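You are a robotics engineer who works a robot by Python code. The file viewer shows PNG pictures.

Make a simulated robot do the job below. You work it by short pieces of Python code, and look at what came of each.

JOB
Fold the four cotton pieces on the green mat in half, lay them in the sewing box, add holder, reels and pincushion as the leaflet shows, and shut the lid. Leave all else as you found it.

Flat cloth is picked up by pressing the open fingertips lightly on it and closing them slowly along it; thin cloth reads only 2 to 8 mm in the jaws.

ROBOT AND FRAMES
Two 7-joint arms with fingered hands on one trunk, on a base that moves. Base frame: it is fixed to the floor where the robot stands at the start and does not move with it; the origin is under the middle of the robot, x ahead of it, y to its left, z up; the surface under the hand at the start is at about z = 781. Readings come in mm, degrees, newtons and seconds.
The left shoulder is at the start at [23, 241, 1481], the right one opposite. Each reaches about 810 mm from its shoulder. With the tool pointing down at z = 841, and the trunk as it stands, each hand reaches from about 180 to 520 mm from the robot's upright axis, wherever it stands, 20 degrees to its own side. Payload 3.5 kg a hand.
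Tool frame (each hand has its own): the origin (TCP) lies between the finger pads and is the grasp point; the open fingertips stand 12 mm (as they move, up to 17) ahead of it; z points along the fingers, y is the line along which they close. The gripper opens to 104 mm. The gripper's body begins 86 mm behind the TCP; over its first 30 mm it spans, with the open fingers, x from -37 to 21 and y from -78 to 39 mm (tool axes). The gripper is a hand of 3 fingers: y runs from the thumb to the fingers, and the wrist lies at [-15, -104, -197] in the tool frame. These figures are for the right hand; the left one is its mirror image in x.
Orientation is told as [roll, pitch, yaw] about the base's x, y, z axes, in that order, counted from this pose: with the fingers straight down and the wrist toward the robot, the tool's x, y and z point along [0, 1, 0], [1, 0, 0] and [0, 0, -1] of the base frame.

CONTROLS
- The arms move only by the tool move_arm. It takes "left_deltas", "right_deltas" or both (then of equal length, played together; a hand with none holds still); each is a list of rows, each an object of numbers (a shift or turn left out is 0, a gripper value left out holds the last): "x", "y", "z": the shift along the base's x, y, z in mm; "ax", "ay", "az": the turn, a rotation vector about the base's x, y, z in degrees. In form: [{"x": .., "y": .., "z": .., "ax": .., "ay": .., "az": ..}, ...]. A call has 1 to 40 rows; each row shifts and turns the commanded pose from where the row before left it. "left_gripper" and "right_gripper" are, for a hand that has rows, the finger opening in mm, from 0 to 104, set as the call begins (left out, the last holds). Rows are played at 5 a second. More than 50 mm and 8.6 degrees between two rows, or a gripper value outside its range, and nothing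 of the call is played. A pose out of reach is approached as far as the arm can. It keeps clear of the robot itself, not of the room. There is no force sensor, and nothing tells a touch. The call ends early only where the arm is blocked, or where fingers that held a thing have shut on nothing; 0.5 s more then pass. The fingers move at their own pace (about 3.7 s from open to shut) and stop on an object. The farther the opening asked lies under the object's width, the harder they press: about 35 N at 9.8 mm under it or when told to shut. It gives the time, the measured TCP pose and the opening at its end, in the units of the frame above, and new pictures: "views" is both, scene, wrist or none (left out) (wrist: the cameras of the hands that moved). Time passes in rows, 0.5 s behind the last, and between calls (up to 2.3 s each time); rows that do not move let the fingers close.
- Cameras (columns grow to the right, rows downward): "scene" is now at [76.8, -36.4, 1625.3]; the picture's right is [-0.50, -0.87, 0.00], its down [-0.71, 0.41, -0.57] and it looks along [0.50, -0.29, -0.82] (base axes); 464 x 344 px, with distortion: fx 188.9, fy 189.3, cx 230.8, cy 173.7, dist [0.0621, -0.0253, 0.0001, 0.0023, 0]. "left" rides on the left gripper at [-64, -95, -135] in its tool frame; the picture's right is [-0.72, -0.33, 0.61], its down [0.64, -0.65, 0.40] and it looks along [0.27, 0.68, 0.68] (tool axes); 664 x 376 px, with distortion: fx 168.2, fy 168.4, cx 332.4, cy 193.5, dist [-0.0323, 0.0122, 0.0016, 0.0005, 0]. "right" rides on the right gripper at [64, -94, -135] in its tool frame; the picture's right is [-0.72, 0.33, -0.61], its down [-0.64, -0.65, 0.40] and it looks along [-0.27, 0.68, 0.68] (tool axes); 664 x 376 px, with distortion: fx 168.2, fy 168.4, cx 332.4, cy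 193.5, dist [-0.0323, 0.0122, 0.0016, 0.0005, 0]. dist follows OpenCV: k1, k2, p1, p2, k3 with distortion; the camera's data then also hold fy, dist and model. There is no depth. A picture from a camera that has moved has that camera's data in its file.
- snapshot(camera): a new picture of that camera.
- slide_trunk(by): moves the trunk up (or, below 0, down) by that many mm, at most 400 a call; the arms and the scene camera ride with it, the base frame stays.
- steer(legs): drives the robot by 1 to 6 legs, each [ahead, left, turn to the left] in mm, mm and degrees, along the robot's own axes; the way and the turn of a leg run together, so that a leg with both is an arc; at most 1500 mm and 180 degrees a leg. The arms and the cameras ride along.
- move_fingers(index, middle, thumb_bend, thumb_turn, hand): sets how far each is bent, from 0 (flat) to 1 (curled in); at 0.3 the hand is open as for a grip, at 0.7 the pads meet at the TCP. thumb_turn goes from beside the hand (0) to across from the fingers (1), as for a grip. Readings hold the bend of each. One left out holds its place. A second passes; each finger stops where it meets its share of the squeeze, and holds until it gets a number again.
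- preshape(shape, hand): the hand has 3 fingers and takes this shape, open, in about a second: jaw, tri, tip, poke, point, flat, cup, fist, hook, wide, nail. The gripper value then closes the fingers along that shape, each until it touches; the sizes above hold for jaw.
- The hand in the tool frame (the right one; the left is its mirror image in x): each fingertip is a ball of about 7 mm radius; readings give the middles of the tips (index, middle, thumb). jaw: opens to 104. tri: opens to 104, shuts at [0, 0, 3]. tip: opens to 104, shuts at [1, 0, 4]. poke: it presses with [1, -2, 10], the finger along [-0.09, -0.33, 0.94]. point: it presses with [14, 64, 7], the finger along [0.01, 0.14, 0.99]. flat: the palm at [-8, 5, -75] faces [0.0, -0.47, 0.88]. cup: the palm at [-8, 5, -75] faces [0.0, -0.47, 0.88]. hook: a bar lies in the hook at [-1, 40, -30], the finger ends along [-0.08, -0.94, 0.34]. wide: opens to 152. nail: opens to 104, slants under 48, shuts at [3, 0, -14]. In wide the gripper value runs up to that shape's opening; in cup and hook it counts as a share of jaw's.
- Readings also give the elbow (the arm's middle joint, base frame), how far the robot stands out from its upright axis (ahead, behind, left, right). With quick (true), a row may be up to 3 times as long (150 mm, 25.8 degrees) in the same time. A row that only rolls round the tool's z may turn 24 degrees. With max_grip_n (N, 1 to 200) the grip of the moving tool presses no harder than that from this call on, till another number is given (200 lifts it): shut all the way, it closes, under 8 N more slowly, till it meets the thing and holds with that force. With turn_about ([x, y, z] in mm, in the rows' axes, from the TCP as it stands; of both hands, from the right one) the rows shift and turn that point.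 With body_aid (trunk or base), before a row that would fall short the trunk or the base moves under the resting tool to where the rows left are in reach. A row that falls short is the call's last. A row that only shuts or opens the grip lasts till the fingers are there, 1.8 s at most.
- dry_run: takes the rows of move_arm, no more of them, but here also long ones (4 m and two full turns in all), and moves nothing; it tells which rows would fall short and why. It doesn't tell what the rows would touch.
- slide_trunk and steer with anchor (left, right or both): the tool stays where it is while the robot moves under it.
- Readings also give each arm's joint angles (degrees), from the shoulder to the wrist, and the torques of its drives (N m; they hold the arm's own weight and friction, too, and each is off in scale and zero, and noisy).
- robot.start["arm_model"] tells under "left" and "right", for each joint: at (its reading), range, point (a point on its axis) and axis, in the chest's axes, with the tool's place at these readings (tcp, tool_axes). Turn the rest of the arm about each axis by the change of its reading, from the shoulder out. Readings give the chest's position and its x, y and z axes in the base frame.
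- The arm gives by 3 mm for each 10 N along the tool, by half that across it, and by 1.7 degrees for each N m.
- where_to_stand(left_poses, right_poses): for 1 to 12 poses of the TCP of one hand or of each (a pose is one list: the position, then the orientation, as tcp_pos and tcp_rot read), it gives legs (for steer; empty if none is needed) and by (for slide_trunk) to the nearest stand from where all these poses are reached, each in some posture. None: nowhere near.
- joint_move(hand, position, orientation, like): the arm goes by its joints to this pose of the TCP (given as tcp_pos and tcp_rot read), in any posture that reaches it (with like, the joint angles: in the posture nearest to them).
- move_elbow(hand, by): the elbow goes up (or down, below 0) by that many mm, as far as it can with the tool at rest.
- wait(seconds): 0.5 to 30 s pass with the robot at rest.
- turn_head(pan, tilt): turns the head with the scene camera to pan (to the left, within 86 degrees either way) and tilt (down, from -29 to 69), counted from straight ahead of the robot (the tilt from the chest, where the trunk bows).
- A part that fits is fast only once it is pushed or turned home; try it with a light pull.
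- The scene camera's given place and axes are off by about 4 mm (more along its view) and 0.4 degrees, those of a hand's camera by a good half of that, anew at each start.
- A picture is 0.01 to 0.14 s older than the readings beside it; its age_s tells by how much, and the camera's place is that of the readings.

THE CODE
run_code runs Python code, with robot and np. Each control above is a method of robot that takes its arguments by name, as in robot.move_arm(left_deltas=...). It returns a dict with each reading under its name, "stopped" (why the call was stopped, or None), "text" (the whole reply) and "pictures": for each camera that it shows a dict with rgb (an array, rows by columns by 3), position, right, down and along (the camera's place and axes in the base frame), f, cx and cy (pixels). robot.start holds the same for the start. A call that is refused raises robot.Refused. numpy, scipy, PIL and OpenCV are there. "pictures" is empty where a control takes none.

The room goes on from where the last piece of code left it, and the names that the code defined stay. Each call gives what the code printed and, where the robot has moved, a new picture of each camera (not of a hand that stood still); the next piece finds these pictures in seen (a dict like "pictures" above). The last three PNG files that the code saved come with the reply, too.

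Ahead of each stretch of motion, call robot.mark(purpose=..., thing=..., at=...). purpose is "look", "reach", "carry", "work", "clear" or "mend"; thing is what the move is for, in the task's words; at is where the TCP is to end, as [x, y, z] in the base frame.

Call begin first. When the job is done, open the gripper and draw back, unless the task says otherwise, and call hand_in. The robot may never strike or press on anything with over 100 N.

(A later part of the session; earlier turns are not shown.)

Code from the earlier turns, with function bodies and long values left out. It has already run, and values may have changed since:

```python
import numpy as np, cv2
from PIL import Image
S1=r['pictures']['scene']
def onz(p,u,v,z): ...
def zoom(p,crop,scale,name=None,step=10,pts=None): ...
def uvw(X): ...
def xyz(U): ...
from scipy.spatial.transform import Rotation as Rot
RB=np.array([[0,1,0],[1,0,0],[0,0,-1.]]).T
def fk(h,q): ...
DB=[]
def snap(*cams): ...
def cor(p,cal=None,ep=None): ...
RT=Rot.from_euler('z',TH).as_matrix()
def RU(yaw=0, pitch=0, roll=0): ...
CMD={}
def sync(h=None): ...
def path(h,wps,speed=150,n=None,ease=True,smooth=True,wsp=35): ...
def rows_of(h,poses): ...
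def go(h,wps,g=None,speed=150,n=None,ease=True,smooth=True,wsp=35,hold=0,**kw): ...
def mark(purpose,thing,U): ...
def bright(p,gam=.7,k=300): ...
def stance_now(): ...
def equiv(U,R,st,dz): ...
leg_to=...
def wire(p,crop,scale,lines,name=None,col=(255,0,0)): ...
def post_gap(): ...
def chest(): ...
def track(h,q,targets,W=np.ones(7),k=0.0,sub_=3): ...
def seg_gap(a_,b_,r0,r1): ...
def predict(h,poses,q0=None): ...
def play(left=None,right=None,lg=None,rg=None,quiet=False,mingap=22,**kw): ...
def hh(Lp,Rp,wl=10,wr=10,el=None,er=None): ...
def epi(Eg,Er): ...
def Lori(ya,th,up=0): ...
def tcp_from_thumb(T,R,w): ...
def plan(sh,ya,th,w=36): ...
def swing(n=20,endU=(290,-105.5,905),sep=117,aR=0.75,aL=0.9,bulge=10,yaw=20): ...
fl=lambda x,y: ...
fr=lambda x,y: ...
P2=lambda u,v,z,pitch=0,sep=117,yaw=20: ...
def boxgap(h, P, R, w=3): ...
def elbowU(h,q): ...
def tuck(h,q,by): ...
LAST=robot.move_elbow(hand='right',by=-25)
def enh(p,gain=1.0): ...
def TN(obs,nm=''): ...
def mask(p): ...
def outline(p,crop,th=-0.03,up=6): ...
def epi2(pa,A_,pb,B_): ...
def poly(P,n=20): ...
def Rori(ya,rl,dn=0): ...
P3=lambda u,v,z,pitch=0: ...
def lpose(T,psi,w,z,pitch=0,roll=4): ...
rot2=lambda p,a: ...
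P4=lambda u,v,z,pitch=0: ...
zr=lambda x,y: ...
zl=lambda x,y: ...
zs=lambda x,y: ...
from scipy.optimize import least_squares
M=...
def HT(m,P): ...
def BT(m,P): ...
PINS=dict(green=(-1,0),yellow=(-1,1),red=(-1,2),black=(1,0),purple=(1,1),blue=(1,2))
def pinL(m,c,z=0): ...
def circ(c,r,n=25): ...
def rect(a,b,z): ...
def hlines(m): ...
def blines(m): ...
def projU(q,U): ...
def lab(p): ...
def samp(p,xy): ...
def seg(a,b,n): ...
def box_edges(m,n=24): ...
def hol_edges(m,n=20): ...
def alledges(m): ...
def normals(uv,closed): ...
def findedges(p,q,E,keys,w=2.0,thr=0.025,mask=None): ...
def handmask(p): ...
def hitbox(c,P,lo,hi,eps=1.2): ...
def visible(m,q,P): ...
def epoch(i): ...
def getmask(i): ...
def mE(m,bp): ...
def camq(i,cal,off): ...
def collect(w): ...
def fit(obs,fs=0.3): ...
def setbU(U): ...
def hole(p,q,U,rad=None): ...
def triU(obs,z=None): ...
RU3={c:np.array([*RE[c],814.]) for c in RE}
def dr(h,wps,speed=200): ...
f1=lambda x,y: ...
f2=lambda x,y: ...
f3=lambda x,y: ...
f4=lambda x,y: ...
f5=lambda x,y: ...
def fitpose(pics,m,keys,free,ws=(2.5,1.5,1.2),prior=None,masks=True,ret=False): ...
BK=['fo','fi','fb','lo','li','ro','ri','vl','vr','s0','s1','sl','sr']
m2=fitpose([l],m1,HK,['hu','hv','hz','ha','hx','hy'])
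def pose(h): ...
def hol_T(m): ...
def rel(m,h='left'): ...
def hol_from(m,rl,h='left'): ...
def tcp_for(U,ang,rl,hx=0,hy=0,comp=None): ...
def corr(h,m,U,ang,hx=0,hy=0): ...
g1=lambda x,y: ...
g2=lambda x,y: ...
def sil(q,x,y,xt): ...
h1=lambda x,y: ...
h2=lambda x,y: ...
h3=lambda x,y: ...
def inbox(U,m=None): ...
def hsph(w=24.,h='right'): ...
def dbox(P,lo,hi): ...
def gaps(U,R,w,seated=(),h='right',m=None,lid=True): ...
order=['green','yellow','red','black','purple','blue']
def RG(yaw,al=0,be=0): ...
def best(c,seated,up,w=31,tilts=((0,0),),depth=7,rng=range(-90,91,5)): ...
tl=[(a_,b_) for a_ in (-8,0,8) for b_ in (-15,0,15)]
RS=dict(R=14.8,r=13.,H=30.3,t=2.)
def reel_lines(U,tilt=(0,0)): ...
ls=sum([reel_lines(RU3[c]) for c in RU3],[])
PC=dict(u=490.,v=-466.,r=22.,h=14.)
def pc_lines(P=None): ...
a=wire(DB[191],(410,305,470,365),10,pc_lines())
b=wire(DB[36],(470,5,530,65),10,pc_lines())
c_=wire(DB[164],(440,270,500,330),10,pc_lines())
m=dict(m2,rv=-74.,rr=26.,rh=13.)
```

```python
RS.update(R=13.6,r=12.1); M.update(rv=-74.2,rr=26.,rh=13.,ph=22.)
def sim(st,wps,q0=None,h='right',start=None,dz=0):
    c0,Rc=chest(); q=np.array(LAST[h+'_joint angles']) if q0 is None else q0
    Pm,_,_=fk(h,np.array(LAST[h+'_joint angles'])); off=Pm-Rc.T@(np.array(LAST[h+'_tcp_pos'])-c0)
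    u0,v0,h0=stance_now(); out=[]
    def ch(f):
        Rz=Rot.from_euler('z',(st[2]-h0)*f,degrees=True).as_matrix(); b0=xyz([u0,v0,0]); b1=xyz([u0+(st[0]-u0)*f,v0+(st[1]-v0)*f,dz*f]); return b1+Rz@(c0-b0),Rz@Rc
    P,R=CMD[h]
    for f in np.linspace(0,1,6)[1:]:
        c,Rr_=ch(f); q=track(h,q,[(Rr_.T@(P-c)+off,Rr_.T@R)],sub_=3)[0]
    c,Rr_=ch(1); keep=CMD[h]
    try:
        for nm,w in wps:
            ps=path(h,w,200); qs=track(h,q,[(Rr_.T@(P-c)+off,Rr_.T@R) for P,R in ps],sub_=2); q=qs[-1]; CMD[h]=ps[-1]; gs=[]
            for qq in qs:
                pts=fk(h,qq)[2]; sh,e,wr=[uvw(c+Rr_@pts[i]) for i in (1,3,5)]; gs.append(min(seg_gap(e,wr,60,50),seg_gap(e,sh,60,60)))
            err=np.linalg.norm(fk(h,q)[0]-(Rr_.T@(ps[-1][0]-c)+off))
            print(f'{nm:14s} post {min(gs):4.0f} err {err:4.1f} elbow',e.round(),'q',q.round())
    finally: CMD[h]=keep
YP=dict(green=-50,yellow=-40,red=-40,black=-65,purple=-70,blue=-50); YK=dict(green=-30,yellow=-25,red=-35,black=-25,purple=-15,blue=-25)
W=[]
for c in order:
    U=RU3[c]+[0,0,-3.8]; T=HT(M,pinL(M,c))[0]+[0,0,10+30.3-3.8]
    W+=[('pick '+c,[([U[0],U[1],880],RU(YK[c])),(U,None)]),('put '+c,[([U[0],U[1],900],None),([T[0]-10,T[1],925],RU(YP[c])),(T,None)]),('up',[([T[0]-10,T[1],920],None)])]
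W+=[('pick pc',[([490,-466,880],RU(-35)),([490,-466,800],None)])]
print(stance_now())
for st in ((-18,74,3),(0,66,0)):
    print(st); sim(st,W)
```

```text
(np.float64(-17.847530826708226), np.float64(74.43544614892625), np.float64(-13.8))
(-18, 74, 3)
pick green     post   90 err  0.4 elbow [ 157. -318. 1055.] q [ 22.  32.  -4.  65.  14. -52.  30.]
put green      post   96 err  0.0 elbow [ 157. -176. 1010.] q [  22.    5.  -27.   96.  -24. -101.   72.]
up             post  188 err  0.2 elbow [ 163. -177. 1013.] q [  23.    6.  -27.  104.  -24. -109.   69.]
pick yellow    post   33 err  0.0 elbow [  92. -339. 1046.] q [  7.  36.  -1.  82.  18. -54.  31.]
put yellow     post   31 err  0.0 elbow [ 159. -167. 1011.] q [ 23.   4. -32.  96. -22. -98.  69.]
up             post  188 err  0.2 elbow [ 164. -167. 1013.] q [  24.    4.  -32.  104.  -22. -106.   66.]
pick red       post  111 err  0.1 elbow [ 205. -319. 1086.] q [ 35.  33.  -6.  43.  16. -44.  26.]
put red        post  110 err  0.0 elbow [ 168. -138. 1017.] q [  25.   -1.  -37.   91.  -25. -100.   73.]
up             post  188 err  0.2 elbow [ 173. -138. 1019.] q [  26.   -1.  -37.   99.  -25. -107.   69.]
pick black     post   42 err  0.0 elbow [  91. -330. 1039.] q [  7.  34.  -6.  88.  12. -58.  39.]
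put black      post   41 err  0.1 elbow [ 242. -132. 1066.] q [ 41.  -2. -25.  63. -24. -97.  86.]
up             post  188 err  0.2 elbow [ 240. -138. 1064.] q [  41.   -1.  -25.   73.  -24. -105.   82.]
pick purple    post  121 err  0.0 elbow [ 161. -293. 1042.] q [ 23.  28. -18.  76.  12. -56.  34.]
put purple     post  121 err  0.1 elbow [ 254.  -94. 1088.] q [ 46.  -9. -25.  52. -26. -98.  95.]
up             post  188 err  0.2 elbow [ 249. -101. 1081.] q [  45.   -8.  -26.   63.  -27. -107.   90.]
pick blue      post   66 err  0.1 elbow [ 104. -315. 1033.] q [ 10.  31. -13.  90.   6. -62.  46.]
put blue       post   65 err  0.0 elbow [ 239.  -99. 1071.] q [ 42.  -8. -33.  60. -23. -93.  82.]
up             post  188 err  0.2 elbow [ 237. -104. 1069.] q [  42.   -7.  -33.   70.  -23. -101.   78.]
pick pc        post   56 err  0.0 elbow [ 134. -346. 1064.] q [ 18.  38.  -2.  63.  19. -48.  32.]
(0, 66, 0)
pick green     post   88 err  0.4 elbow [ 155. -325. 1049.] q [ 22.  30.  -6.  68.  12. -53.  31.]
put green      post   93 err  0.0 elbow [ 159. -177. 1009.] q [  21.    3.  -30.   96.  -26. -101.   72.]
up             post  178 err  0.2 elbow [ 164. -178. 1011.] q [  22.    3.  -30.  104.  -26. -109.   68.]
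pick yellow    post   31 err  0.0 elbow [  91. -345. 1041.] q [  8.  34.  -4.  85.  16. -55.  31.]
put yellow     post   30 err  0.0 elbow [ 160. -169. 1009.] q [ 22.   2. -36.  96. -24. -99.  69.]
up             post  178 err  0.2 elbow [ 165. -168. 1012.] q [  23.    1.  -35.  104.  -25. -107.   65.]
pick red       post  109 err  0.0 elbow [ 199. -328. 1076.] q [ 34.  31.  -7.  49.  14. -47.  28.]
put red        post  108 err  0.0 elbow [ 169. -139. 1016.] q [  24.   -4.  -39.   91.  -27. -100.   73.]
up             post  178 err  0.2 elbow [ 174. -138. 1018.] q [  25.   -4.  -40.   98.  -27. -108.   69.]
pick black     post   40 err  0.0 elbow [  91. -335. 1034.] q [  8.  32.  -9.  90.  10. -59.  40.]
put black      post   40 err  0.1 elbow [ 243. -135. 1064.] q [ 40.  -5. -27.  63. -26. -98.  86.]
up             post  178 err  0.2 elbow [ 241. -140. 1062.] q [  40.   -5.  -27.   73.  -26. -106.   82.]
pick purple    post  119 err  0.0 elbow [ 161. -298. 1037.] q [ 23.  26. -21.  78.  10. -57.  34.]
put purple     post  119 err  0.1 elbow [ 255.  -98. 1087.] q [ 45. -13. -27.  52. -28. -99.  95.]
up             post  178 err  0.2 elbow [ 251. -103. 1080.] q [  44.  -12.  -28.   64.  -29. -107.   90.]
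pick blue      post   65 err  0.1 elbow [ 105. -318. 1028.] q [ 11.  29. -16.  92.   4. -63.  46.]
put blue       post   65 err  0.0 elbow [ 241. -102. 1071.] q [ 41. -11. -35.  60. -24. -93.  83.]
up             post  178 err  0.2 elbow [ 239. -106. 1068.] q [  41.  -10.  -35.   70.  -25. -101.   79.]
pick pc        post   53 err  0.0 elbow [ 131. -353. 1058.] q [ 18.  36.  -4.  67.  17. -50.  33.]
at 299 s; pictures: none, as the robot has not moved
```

```python
YK=dict(green=-40,yellow=-48,red=-38,black=-45,purple=-15,blue=-35)
W=[]
for c in order:
    U=RU3[c]+[0,0,-3.8]; T=HT(M,pinL(M,c))[0]+[0,0,10+30.3-3.8]
    W+=[('pick '+c,[([U[0],U[1],880],RU(YK[c])),(U,None)]),('put '+c,[([U[0],U[1],900],None),([T[0]-10,T[1],925],RU(YP[c])),(T,None)]),('up',[([T[0]-10,T[1],920],None)])]
    g=gaps(U,RU(YK[c]),40); n=min(g,key=g.get); print(c,n,round(g[n],1))
W+=[('pick pc',[([490,-466,880],RU(-45)),([490,-466,800],None)])]
ST=(-8,78,2); sim(ST,W)
for nm,U,R in (('red',RU3['red']+[0,0,-4],RU(-38)),('put purple',HT(M,pinL(M,'purple'))[0]+[0,0,37],RU(-70)),('put blue',HT(M,pinL(M,'blue'))[0]+[0,0,37],RU(-50)),('put red',HT(M,pinL(M,'red'))[0]+[0,0,80],RU(-40))):
    E=equiv(U,R,ST,0); print(nm,uvw(E[0]).round(),[l_ for l_ in robot.dry_run(right_deltas=rows_of('right',[E]))['text'].split('\n') if 'fingertips' not in l_])
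print(leg_to(*ST))
```

```text
green wall 45.7
yellow right 54.8
red wall 20.7
black right 36.5
purple right 8.9
blue right 26.4
pick green     post   98 err  0.4 elbow [ 163. -305. 1049.] q [ 23.  29.  -4.  66.   5. -57.  42.]
put green      post  111 err  0.0 elbow [ 157. -174. 1008.] q [  21.    5.  -28.   98.  -24. -101.   72.]
up             post  191 err  0.2 elbow [ 163. -175. 1010.] q [  22.    6.  -28.  105.  -25. -109.   68.]
pick yellow    post   74 err  0.0 elbow [ 110. -306. 1030.] q [ 11.  29.  -1.  83.  -0. -66.  54.]
put yellow     post   73 err  0.0 elbow [ 159. -166. 1008.] q [ 21.   4. -33.  98. -23. -99.  68.]
up             post  191 err  0.2 elbow [ 164. -165. 1011.] q [  22.    4.  -33.  105.  -23. -106.   65.]
pick red       post  116 err  0.1 elbow [ 206. -315. 1082.] q [ 34.  32.  -5.  46.  13. -46.  30.]
put red        post  115 err  0.0 elbow [ 168. -137. 1014.] q [  24.   -1.  -37.   93.  -25. -100.   72.]
up             post  191 err  0.2 elbow [ 173. -136. 1016.] q [  25.   -1.  -37.  100.  -26. -108.   68.]
pick black     post   80 err  0.0 elbow [ 106. -298. 1025.] q [ 10.  27.  -6.  88.  -2. -69.  57.]
put black      post   79 err  0.0 elbow [ 241. -130. 1061.] q [ 40.  -3. -25.  65. -25. -98.  85.]
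up             post  191 err  0.2 elbow [ 240. -135. 1059.] q [  39.   -2.  -25.   75.  -25. -106.   81.]
pick purple    post  123 err  0.0 elbow [ 160. -290. 1039.] q [ 22.  27. -18.  77.  12. -56.  33.]
put purple     post  123 err  0.0 elbow [ 253.  -94. 1080.] q [ 44. -10. -25.  55. -28. -99.  94.]
up             post  191 err  0.2 elbow [ 249.  -99. 1075.] q [  43.   -9.  -26.   66.  -28. -108.   89.]
pick blue      post   86 err  0.1 elbow [ 110. -296. 1024.] q [ 11.  28. -12.  91.  -1. -68.  54.]
put blue       post   85 err  0.0 elbow [ 238.  -98. 1065.] q [ 40.  -8. -33.  63. -24. -94.  81.]
up             post  191 err  0.2 elbow [ 237. -102. 1063.] q [  40.   -7.  -33.   73.  -24. -102.   77.]
pick pc        post   71 err  0.0 elbow [ 141. -332. 1057.] q [ 18.  35.  -1.  64.  10. -53.  43.]
red [ 373. -594.  808.] ['every row is in reach']
put purple [ 483. -208.  880.] ['every row is in reach']
put blue [ 493. -165.  880.] ['every row is in reach']
put red [ 412. -145.  923.] ['every row is in reach']
[9.428957122108267, 4.557924432196895, 15.8]
at 299 s; pictures: scene
```

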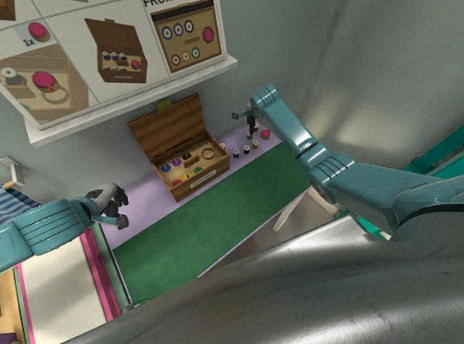

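```python
sim(ST,[('stay',[([495,-375,892.5],None)])])
mark('reach','green reel',RU3['green']+[0,0,-4])
LAST=robot.steer(legs=[leg_to(*ST)],anchor='right'); sync()
print(LAST['stopped'],stance_now(),uvw(LAST['right_tcp_pos']).round(1),uvw(LAST['right_elbow']).round(),uvw(LAST['left_tcp_pos']).round(1),uvw(LAST['left_elbow']).round(),post_gap(),LAST['time'])
l,r_,s=snap('left','right','scene')
mm=fitpose([r_],M,BK,['bu','bv','ba'],ws=(5,3,2,1.3)); mm=fitpose([s],M,BK,['bu','bv','ba'],ws=(3,2,1.3)); mm=fitpose([l],M,BK,['bu','bv','ba'],ws=(4,3,2,1.3))
q=cor(r_)
for c in RU3:
    x=hole(r_,q,RU3[c],rad=6)
    if x is not None: print(c,(uvw(onz(q,x[0],x[1],812.5))-RU3[c]).round(1))
```

```text
stay           post   79 err  0.0 elbow [ 124. -331. 1049.] q [ 14.  34.   0.  94.  11. -74.  40.]
None (np.float64(-9.23349129660447), np.float64(70.7901309398106), np.float64(1.8000000000000007)) [ 491.5 -379.7  891.7] [ 121. -330. 1048.] [393.5 266.8 930.6] [ 189.  547. 1177.] 69 301.3
{'bu': 508.93, 'bv': -102.4, 'ba': 1.88} [(48, 0.34)]
{'bu': 509.59, 'bv': -101.06, 'ba': 1.98} [(124, 0.2)]
{'bu': 510.03, 'bv': -101.72, 'ba': 1.79} [(98, 0.15)]
blue [-0.5 -0.9 -0.3]
black [-0.6 -1.  -0.2]
green [-0.4 -0.8  0.1]
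purple [ 0.5 -1.4 -1.3]
at 301 s; pictures: scene, right, left
```

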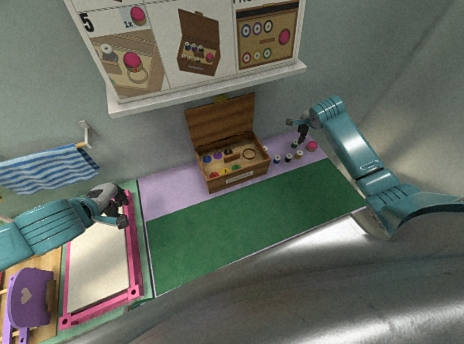

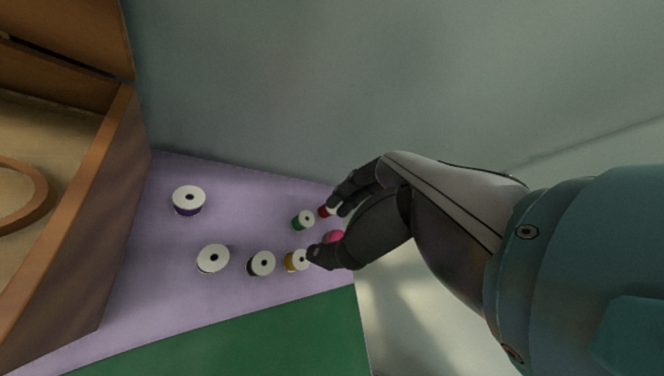

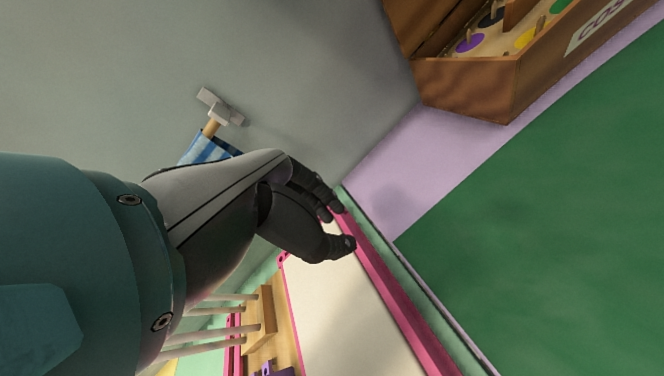

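```python
for c in RU3: RU3[c]=RU3[c]+[-.5,-.9,0]; RU3[c][2]=812.5
RU3['purple']=np.array([540.2,-263.7,812.5]); PC.update(u=490.5,v=-467.,r=21.,h=17.)
ON=set(RU3)
GC=np.array([-2.4,0.5,3.7])   # grip centre in the tool frame
def grip_pose(c,yaw,depth=7.3): R=RU(yaw); return RU3[c]+[0,0,-depth]-uvw(R@GC),R
def tgaps(U,R,w,skip):
    S=hsph(w); Pu=(xyz(U)+S[:,:3]@R.T)@RT; g=gaps(U,R,w)
    for c,(p,rad,top) in {**{c:(RU3[c][:2],13.6,812.5) for c in ON},'pc':(np.array([PC['u'],PC['v']]),21,815)}.items():
        if c==skip: continue
        dr_=np.linalg.norm(Pu[:,:2]-p,axis=1)-rad; dz=Pu[:,2]-top; g[c]=(np.hypot(np.maximum(dr_,0),np.maximum(dz,0))+np.minimum(np.maximum(dr_,dz),0)-S[:,3]).min()
    n=min(g,key=g.get); return n,float(round(g[n],1))
for c in order:
    print(c,[(y,*tgaps(*grip_pose(c,y),38,c)) for y in (-55,-45,-35,-25,-15,0)]); ON.discard(c)
ON=set(RU3)
U,R=grip_pose('green',-32)
go('right',[(U+[-4,3,42],R),(U+[0,0,22],None)],g=38,speed=120)
r_=snap('right'); q=cor(r_); x=hole(r_,q,RU3['green'],rad=3); print((uvw(onz(q,x[0],x[1],812.5))-RU3['green']).round(1),post_gap())
wire(r_,(250,160,400,290),7,reel_lines(RU3['green']),'a.png');
```

```text
green [(-55, 'red', 3.2), (-45, 'red', 3.3), (-35, 'red', 5.7), (-25, 'yellow', 9.2), (-15, 'yellow', 7.0), (0, 'yellow', 7.3)]
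yellow [(-55, 'black', 6.1), (-45, 'black', 11.2), (-35, 'black', 16.5), (-25, 'black', 22.0), (-15, 'black', 27.1), (0, 'black', 27.6)]
red [(-55, 'wall', 27.1), (-45, 'pc', 21.7), (-35, 'pc', 16.3), (-25, 'pc', 11.0), (-15, 'pc', 6.2), (0, 'pc', 1.3)]
black [(-55, 'blue', 12.3), (-45, 'blue', 17.7), (-35, 'blue', 23.1), (-25, 'blue', 28.3), (-15, 'blue', 30.3), (0, 'blue', 23.4)]
purple [(-55, 'right', -8.5), (-45, 'right', -5.5), (-35, 'right', -1.6), (-25, 'right', 3.0), (-15, 'right', 7.9), (0, 'right', 15.3)]
blue [(-55, 'right', 18.4), (-45, 'right', 21.4), (-35, 'right', 25.3), (-25, 'right', 29.9), (-15, 'right', 34.8), (0, 'right', 42.2)]
t=302.5 right: U=[ 526.9 -402.5  830.2] err=[ 0.3  0.8 -0.7] rot_err=[0.1 0.2 0.1] w=38.6 elbowU=[ 155. -317. 1054.] tips=[[6.1, 25.4, 4.0], [-11.3, 27.0, 3.8], [-0.1, -25.7, 3.8]] tq=[8.9, 6.6, 3.39, 4.76, -0.27, 0.54, 0.11] q=[22.4, 31.6, -3.3, 70.2, 12.8, -57.2, 31.5] stop=None
[-0.4 -0.2  0. ] 104
at 303 s; pictures: scene, right, a.png
```

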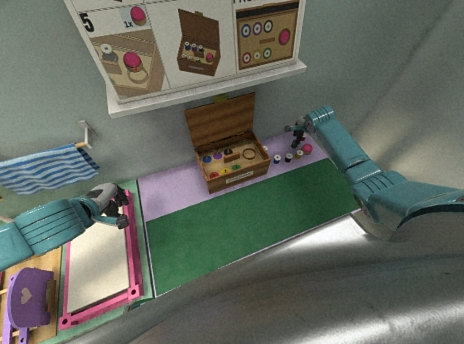

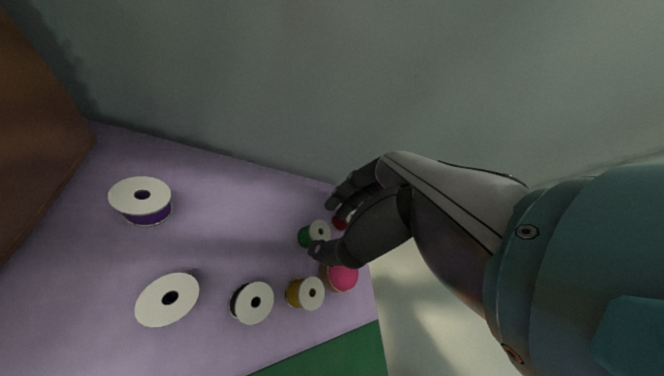

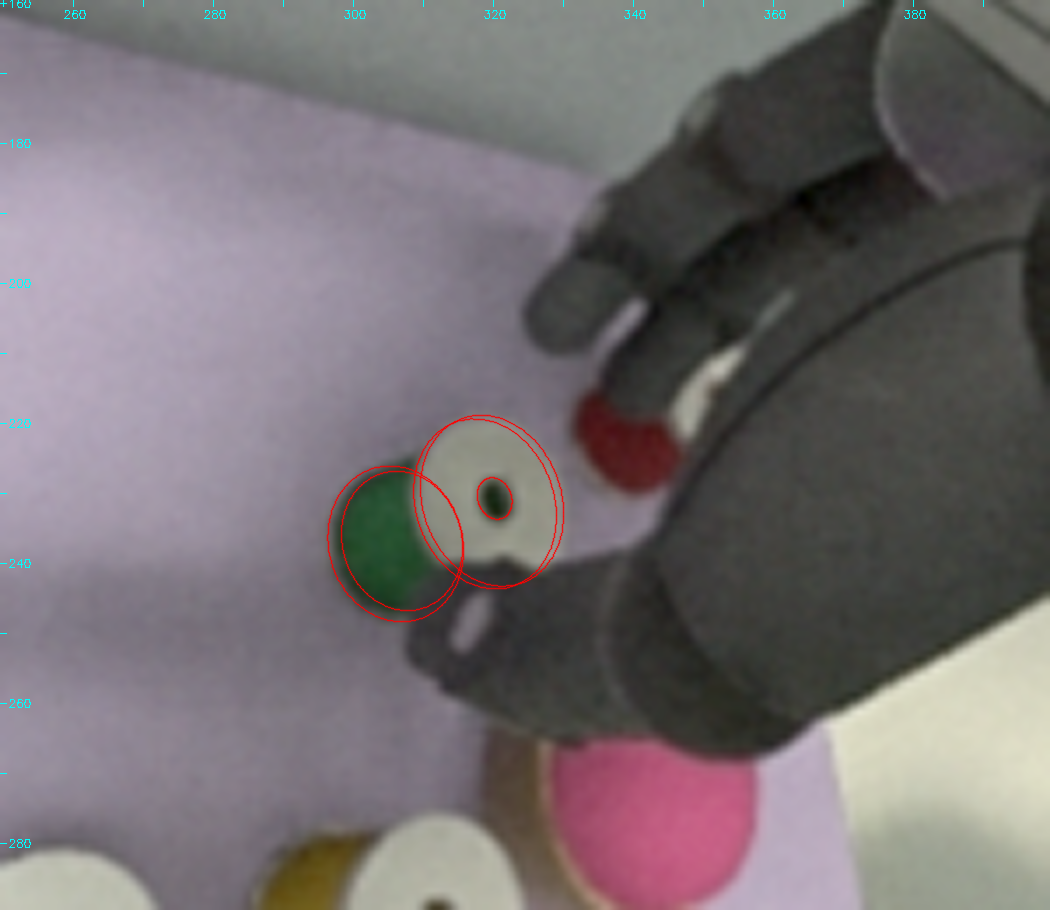

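```python
RU3['green']+=[-.3,-.2,0]; U,R=grip_pose('green',-32)
go('right',[(U+[-.2,-.5,.3],R)],n=3)
P,R=CMD['right']; play(right=[(P,R)],rg=0,max_grip_n=9)
r_=snap('right'); q=cor(r_); RG0=r_
wire(r_,(280,170,380,270),10,reel_lines(RU3['green']),'a.png'); zoom(bright(r_),(280,170,380,270),10,'b.png');
```

```text
t=303.4 right: U=[ 526.5 -403.5  809.8] err=[0.4 0.5 0.6] rot_err=[0.1 0.  0.1] w=38.6 elbowU=[ 159. -312. 1052.] tips=[[6.1, 25.4, 4.0], [-11.3, 27.0, 3.8], [-0.1, -25.7, 3.8]] tq=[8.63, 7.0, 3.38, 4.57, -0.19, 0.58, 0.04] q=[22.9, 30.5, -3.8, 65.7, 11.9, -53.1, 31.3] stop=None
t=305.0 right: U=[ 526.  -403.7  809.8] err=[-0.1  0.3  0.6] rot_err=[0.1 0.1 0. ] w=21.7 elbowU=[ 158. -312. 1052.] tips=[[6.2, 17.0, 3.8], [-10.7, 18.0, 3.7], [0.3, -16.7, 3.2]] tq=[9.29, 6.71, 3.24, 4.5, -0.17, 0.47, 0.06] q=[22.8, 30.5, -3.8, 65.8, 11.9, -53.1, 31.4] stop=None
at 305 s; pictures: scene, right, a.png, b.png
```

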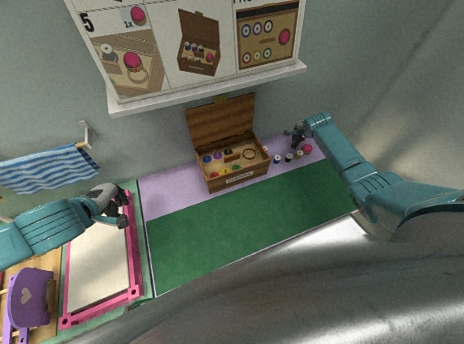

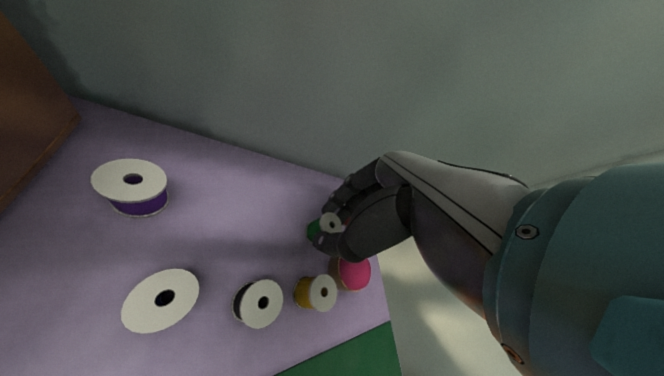

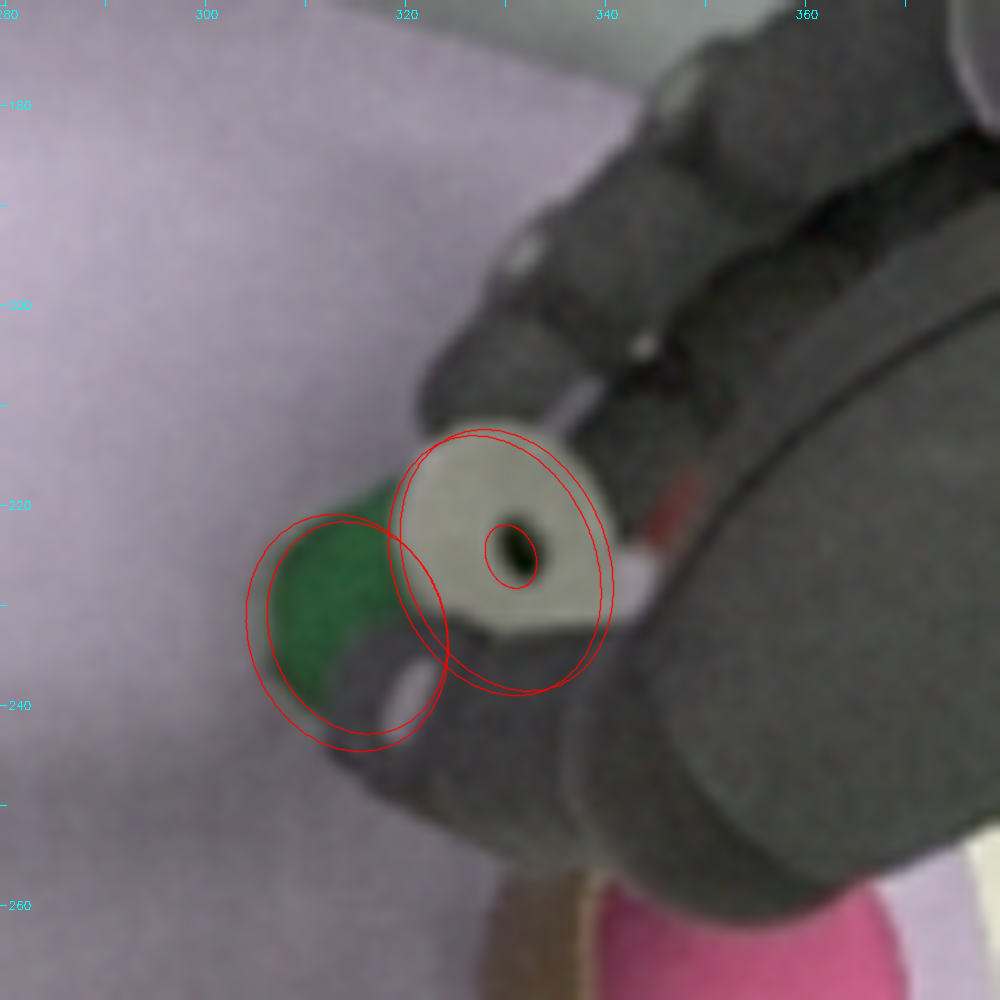

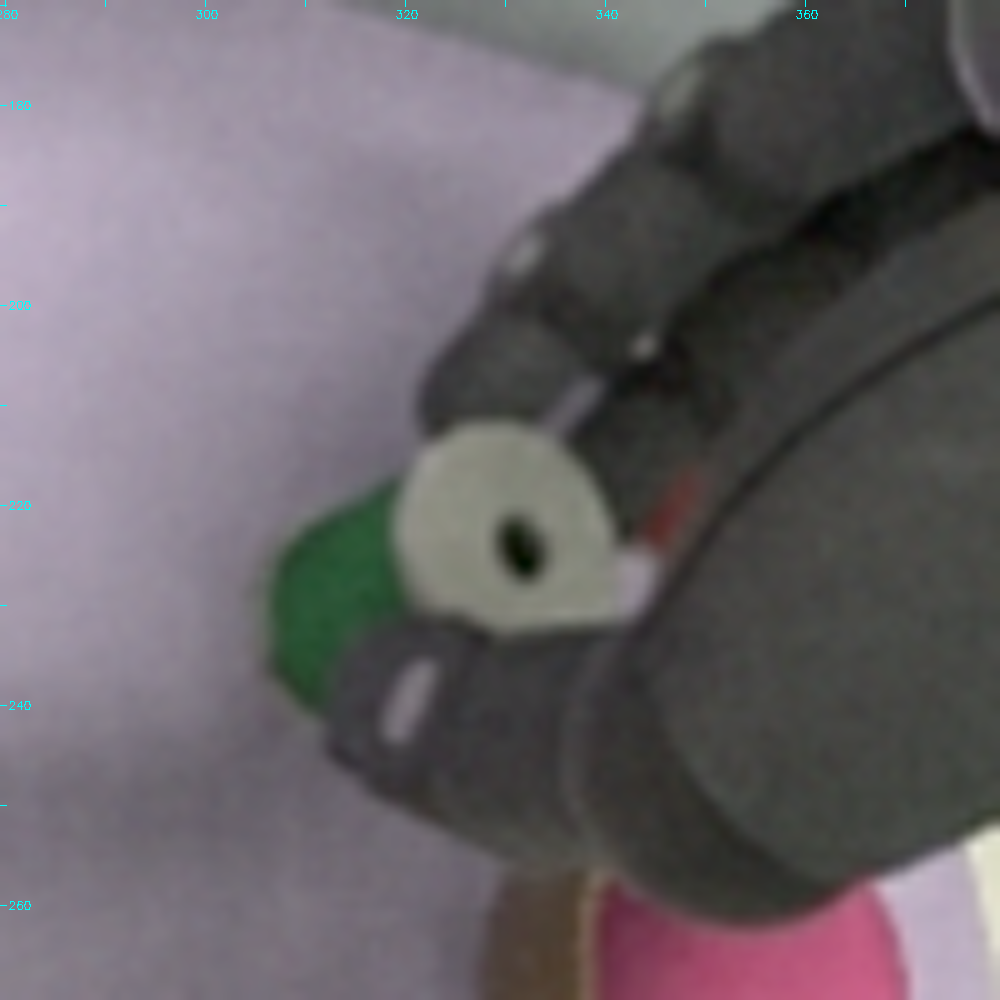

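```python
def reel_curves(q,T,B,n=40):
    """T top centre, B centre of the foot (both U); curves that show as outlines"""
    ax=(T-B)/np.linalg.norm(T-B); c=uvw(q['position']); d=c-(T+B)/2; e1=d-(d@ax)*ax; D=np.linalg.norm(e1); e1/=D; e2=np.cross(ax,e1)
    cir=lambda C,r,t:C+r*(np.cos(t)[:,None]*e1+np.sin(t)[:,None]*e2)
    a=np.arccos(RS['r']/D); E={}
    E['top']=cir(T,RS['R'],np.linspace(np.radians(80),np.radians(280),30))
    E['near']=cir(T-ax*RS['t'],RS['R'],np.linspace(-np.radians(60),np.radians(60),14))
    E['foot']=cir(B+ax*RS['t'],RS['r'],np.linspace(-a*.95,a*.95,26))
    for k,s_ in (('s1',1),('s2',-1)):
        p0=cir(B+ax*3,RS['r'],np.array([s_*a]))[0]; E[k]=np.linspace(p0,p0+ax*14,8)
    return E
def fitreel(p,T,B,ws=(2,1.3,1.0),show=None,skip=(),wh=3.):
    q=cor(p); T=np.array(T,float); B=np.array(B,float); hx=hole(p,q,T,rad=3)
    # hide what the thumb covers
    P,R=pose('right'); S=hsph(LAST['right_width']); Pu=(P+S[:,:3]@R.T)@RT; c=uvw(q['position'])
    def hidden(X):
        d=X-c; L_=np.linalg.norm(d); d/=L_; t=(Pu-c)@d; dist=np.linalg.norm(Pu-c-t[:,None]*d,axis=1); return ((dist<S[:,3]+2.0)&(t<L_-3)&(t>40)).any()
    for w in ws:
        E=reel_curves(q,T,B); f=[z for z in findedges(p,q,E,[k for k in E if k not in skip],w=w,thr=.02) if not hidden(E[z[0]][z[1]])]
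        def res(x,raw=False):
            T_=np.r_[x[:2],T[2]]; B_=np.r_[x[2:],B[2]]; E=reel_curves(q,T_,B_)
            d=((projU(q,np.array([E[z[0]][z[1]] for z in f]))-np.array([z[2] for z in f]))*np.array([z[3] for z in f])).sum(1)
            if raw: return d
            r=[np.sign(d)*np.sqrt(np.log1p((d/(.3*w))**2))*.5,(x[:2]-x[2:])/6]
            if hx is not None: r.append((projU(q,T_[None])[0]-hx)*wh)
            return np.concatenate(r)
        s=least_squares(res,np.r_[T[:2],B[:2]]); T[:2]=s.x[:2]; B[:2]=s.x[2:]
    d=res(s.x,True); ks=np.array([z[0] for z in f])
    print('top',T.round(1),'foot',B.round(1),{k:(int((ks==k).sum()),round(float(np.median(d[ks==k])),2)) for k in E if (ks==k).any()},'hole',None if hx is None else (projU(q,T[None])[0]-hx).round(2))
    if show:
        c0=projU(q,((T+B)/2)[None])[0].astype(int); crop=(c0[0]-38,c0[1]-34,c0[0]+38,c0[1]+34); im=wire(p,crop,11,list(reel_curves(q,T,B).values())+show[1])
        for z in f: cv2.circle(im,tuple(((z[2]-crop[:2]+.5)*11).astype(int)),2,(0,255,255),-1)
        Image.fromarray(np.hstack([im,zoom(bright(p),crop,11)])).save(show[0])
    return T,B
for c in ('black','yellow'): fitreel(RG0,RU3[c],RU3[c]-[0,0,30.3])
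T,B=fitreel(RG0,RU3['green'],RU3['green']-[0,0,30.3],show=('a.png',[]))
P,R=pose('right'); print('tool',(R.T@(xyz(T)-P)).round(1),(R.T@(xyz(B)-P)).round(1))
```

```text
top [ 467.8 -342.6  812.5] foot [ 468.  -342.1  782.2] {'top': (30, 0.05), 'near': (13, 0.13), 'foot': (25, -0.01), 's1': (4, 0.9), 's2': (7, -0.09)} hole [ 0.11 -0.1 ]
top [ 467.8 -391.8  812.5] foot [ 467.9 -390.9  782.2] {'top': (30, -0.08), 'near': (14, 0.67), 'foot': (19, -0.02), 's1': (8, -0.32), 's2': (7, 0.59)} hole [0.22 0.11]
top [ 526.4 -406.9  812.5] foot [ 526.5 -405.9  782.2] {'top': (13, -0.17), 'near': (8, -0.25), 'foot': (14, -0.07), 's2': (8, -0.03)} hole [-0.23 -0.16]
tool [-2.5  2.1 -2.7] [-1.7  1.7 27.6]
at 305 s; pictures: a.png
```

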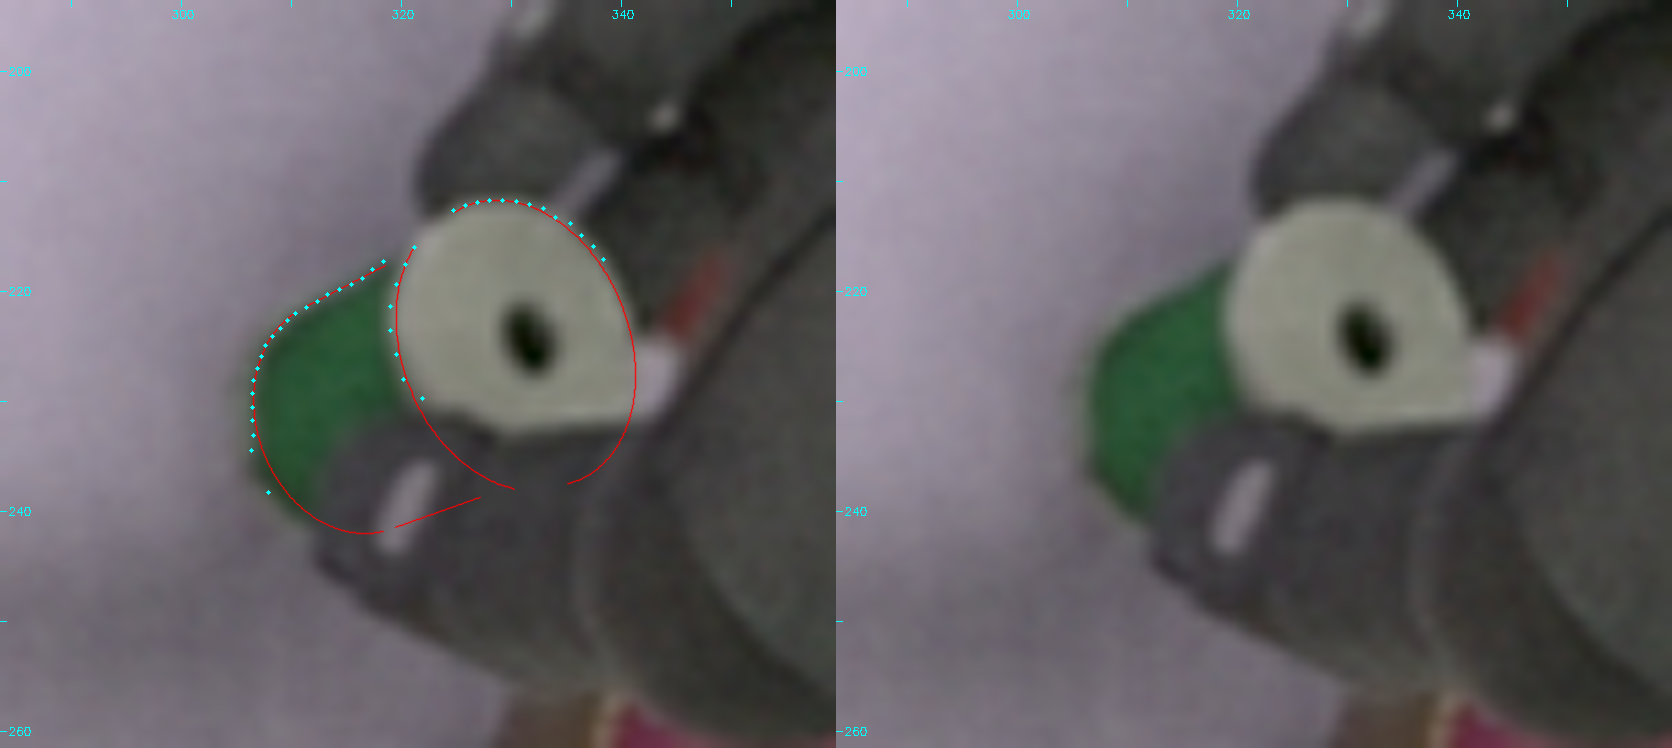

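```python
FB=np.array([0.8,-0.4,0])
def inhand(T,B):
    P,R=pose('right'); return R.T@(xyz(T)-P),R.T@(xyz(B)-P)-FB
def held_now(ih):
    P,R=pose('right'); return uvw(P+R@ih[0]),uvw(P+R@(ih[1]+FB))
IH=inhand(T,B); ON.discard('green'); SEAT=[]
def over(c,up,yaw,ih,R=None):
    R=RU(yaw) if R is None else R; return HT(M,pinL(M,c))[0]+[0,0,up]-uvw(R@ih[1]),R
def carry(c,yaw,speed=190):
    U0=uvw(CMD['right'][0]); U,R=over(c,26,yaw,IH); y0=Rot.from_matrix(RT.T@CMD['right'][1]@RB.T).as_euler('xyz',degrees=True)[2]
    um=min(U[0],505); vx=-275
    w=[(U0+[0,0,38],None)]
    if U0[1]<-330: w+=[([(U0[0]+um)/2-8,(U0[1]+vx)/2,896],RU(y0*.8+yaw*.2))]
    else: w+=[([U0[0]-5,U0[1]-2,893],None)]
    w+=[([um,-225,923],RU(y0*.55+yaw*.45)),([U[0]-(U[0]-um)*.25,U[1]-22,921],R),(U,R)]
    return w
def check(w,wd=24,speed=190,seated=(),foot=True):
    ps=path('right',w,speed); gs=[]
    for P,R in ps:
        g=gaps(uvw(P),R,wd,seated); n=min(g,key=g.get); s_=f'{n[:2]}{g[n]:.0f}'
        if foot:
            F=inbox(uvw(P+R@IH[1])); ring=F+np.c_[13.6*np.cos(np.arange(12)*.5236),13.6*np.sin(np.arange(12)*.5236),np.zeros(12)]; Uo,V,t,z=M['bU'],M['bV'],M['bt'],M['bz']
            s_+='/%.0f'%min(dbox(ring,lo,hi).min() for lo,hi in (([-Uo,-V,780],[-Uo+t,V,z]),([Uo-t,-V,780],[Uo,V,z]),([-Uo,-V,780],[Uo,-V+t,z]),([-Uo,V-t,780],[Uo,V,z]),([-5,-32,780],[5,32,878])))
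        gs.append(s_)
    o=predict('right',ps); print(len(ps),' '.join(gs)); print('post',[round(z[0]) for z in o][::2],'q',o[-1][2].round(),[l_ for l_ in robot.dry_run(right_deltas=rows_of('right',ps))['text'].split('\n') if 'fingertips' not in l_])
w=carry('green',-48); check(w)
```

```text
13 wa47/168 wa47/168 wa52/161 sh60/129 sh54/96 sh52/63 ri32/27 ri28/11 ri29/18 fr31/19 fr30/19 fr17/17 fr14/18
post [115, 101, 89, 115, 163, 191, 191] q [  21.    4.  -27.  100.  -25. -102.   68.] ['every row is in reach']
at 305 s; pictures: scene
```

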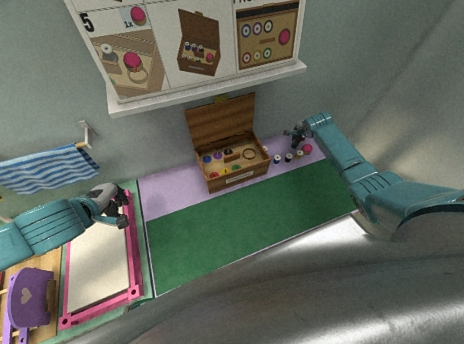

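```python
mark('carry','green reel',over('green',2,-48,IH)[0])
go('right',w,speed=170)
def look(c,name='a.png'):
    global IH,M
    r_=snap('right'); T,B=held_now(IH)
    pin=[HT(M,[pinL(M,c),pinL(M,c,22)])]
    keys=[k for k in PINS if k not in SEAT and k!=c]+['gb','gf','gf0','gvr','gvr2','gvl']
    m=fitpose([r_],M,keys,['hu','hv','ha'],prior=dict(ha=.3)); mb=fitpose([r_],M,BK,['bu','bv','ba'])
    T,B=fitreel(r_,T,B,show=(name,[HT(m,[pinL(m,c),pinL(m,c,22)]),HT(m,circ(pinL(m,c),m['dr']))])); ih=inhand(T,B); print('in hand',ih[0].round(1),ih[1].round(1),'was',IH[0].round(1),IH[1].round(1))
    P,R=pose('right'); F=uvw(P+R@ih[1]); d=HT(m,pinL(m,c))[0]-F; print('pin - foot',d.round(1),'tilt',np.degrees((uvw(R@(ih[0]-ih[1])))[:2]/30.3).round(1))
    wire(r_,(0,0,420,376),3,hlines(m)[:12],'b.png')
    return m,ih,d
m,ih,d=look('green')
```

```text
t=308.3 right: U=[ 469.6 -102.7  895.9] err=[ 0.4  0.4 -0.3] rot_err=[0.  0.3 0.3] w=20.9 elbowU=[ 158. -169. 1010.] tips=[[6.2, 17.0, 3.8], [-11.3, 17.3, 3.6], [0.3, -16.7, 3.2]] tq=[8.43, -1.6, 1.64, 4.95, -0.47, 0.21, 0.01] q=[21.5, 4.1, -26.7, 99.6, -24.7, -102.3, 67.2] stop=None
{'hu': 509.42, 'hv': -102.59, 'ha': 2.43} [(142, 0.19)]
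{'bu': 508.7, 'bv': -102.19, 'ba': 1.82} [(81, 0.12)]
top [ 468.8 -105.3  898.6] foot [ 468.6 -104.8  868.3] {'top': (13, -0.09), 'near': (8, 0.04), 'foot': (16, -0.08), 's2': (8, -0.02)} hole [0.11 0.02]
in hand [-2.3  1.4 -2.7] [-2.8  1.4 27.6] was [-2.5  2.1 -2.7] [-2.5  2.1 27.6]
pin - foot [ -0.7  -0.9 -25.7] tilt [1.  0.7]
at 308 s; pictures: scene, right, a.png, b.png
```

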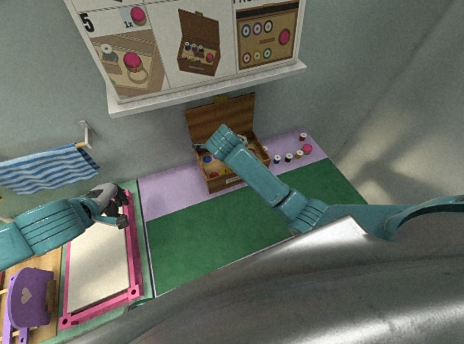

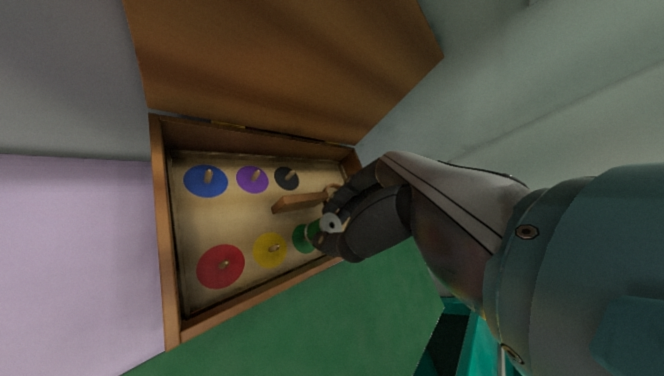

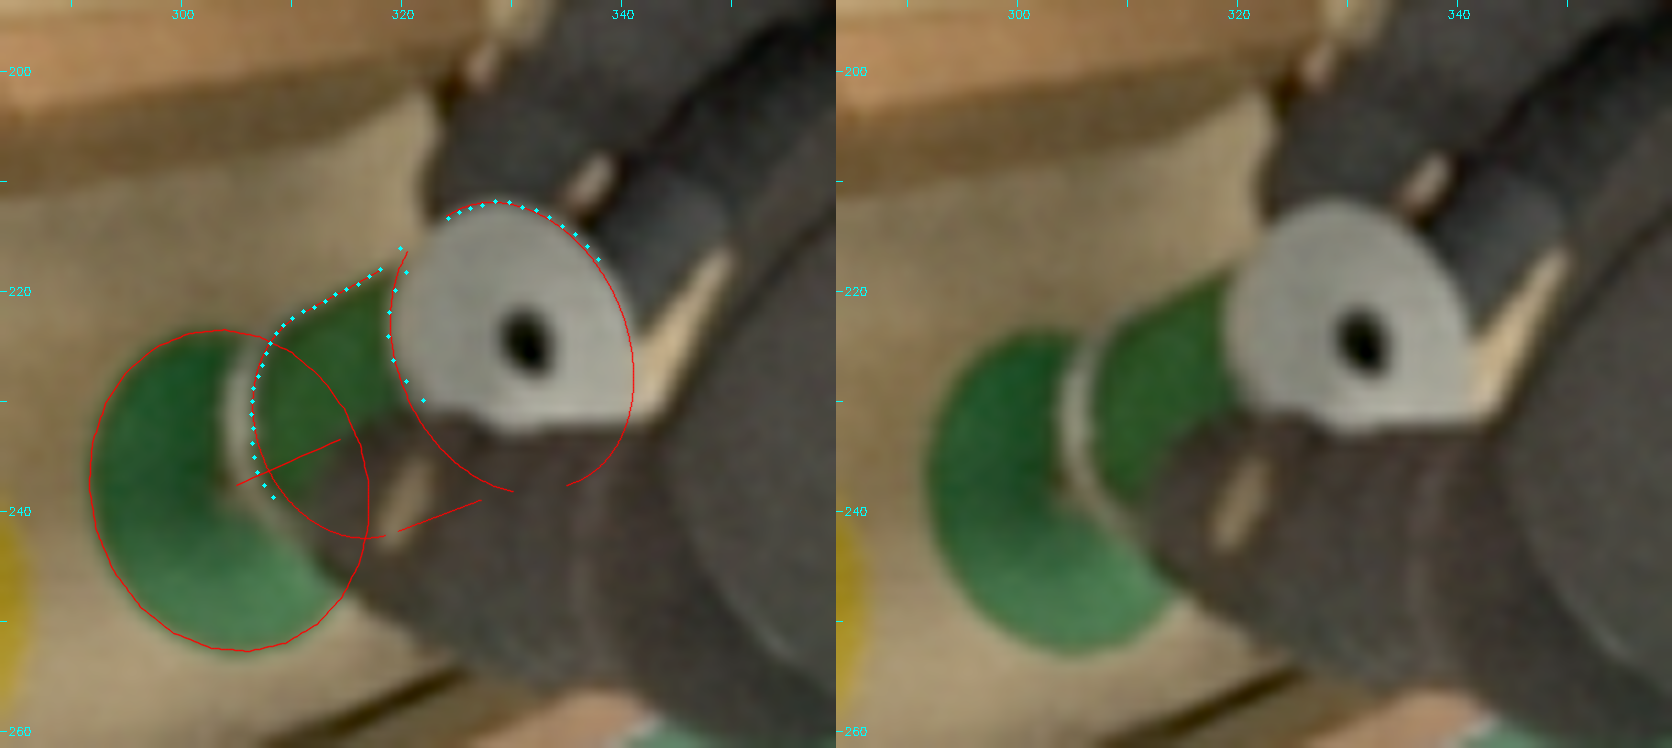

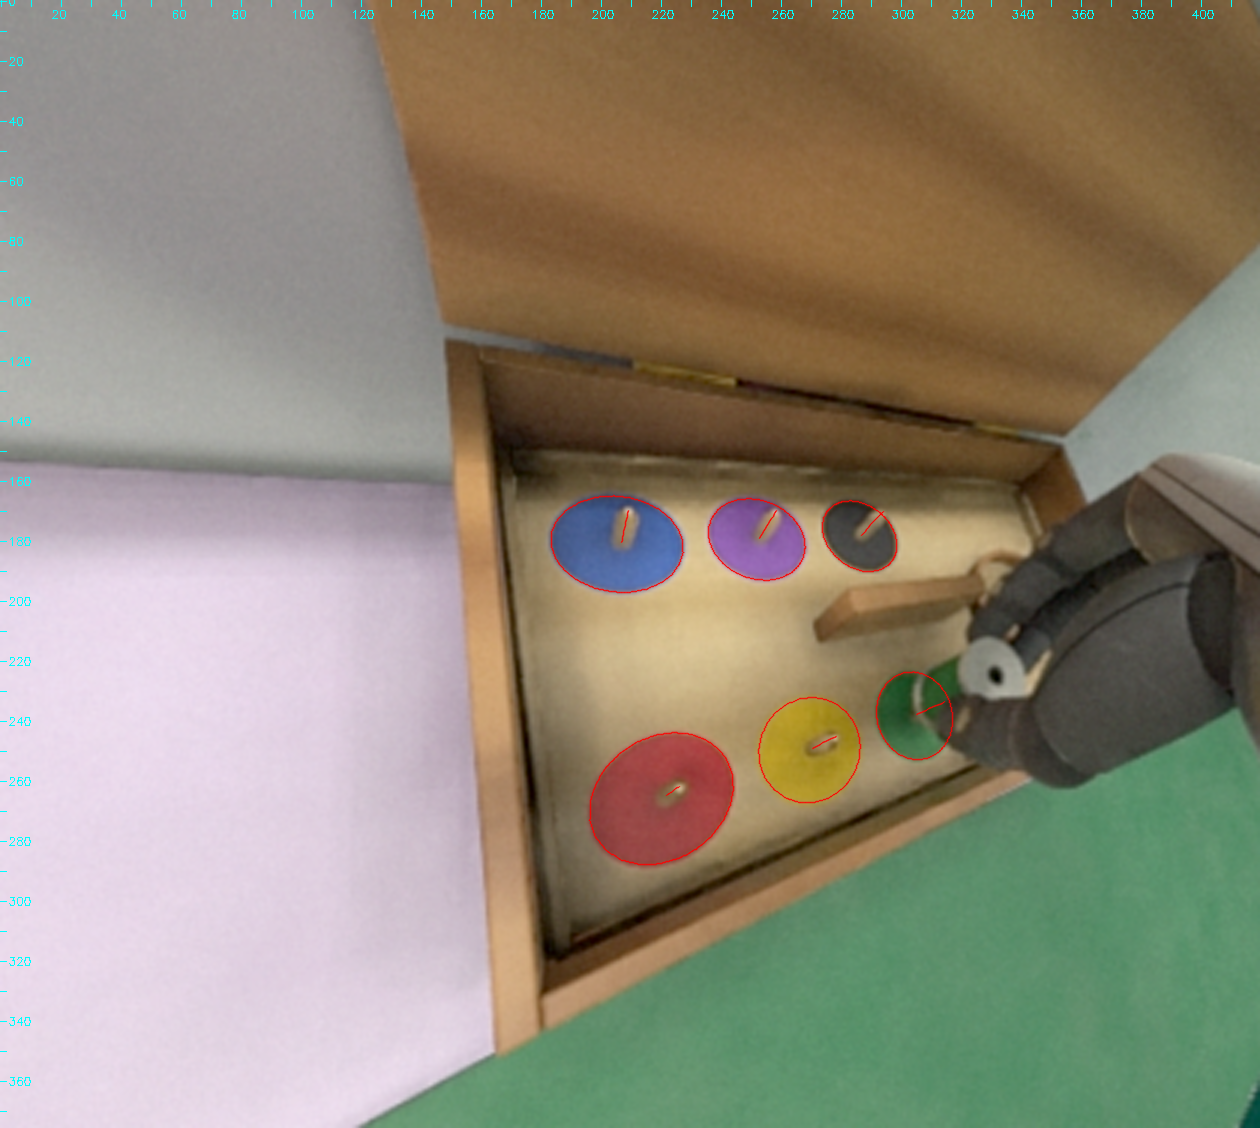

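```python
fitpose([DB[-1]],m,['yellow','red','black','purple','blue'],['hu','hv','hz','ha'])
M.update(hu=m['hu'],hv=m['hv'],ha=m['ha'],bu=508.7,bv=-102.2,ba=1.82); IH=ih
U=uvw(CMD['right'][0])+[d[0],d[1],0]
go('right',[(U+[0,0,-1.5],None),(U+[0,0,-14],None)],n=5)
m,ih,d=look('green')
```

```text
{'hu': 508.98, 'hv': -102.34, 'hz': 839.19, 'ha': 2.4} [(103, 0.11)]
t=309.6 right: U=[ 468.6 -103.7  882.5] err=[0.2 0.3 0.3] rot_err=[-0.1 -0.1  0.1] w=20.9 elbowU=[ 152. -170. 1007.] tips=[[6.2, 17.0, 3.8], [-11.3, 17.3, 3.6], [0.3, -16.7, 3.2]] tq=[8.19, -1.99, 1.42, 4.61, -0.56, 0.3, 0.05] q=[20.4, 4.2, -26.9, 98.2, -25.2, -100.0, 68.7] stop=None
{'hu': 509.2, 'hv': -102.68, 'ha': 2.41} [(140, 0.21)]
{'bu': 508.59, 'bv': -102.3, 'ba': 1.86} [(80, 0.19)]
top [ 467.8 -106.2  885.2] foot [ 468.2 -106.2  854.9] {'top': (13, -0.06), 'near': (8, 0.12), 'foot': (13, -0.06), 's2': (8, 0.15)} hole [0.3  0.09]
in hand [-2.4  1.3 -2.7] [-2.8  2.  27.6] was [-2.3  1.4 -2.7] [-2.8  1.4 27.6]
pin - foot [ -0.6   0.5 -12.3] tilt [-0.3  1.5]
at 310 s; pictures: scene, right, a.png, b.png
```

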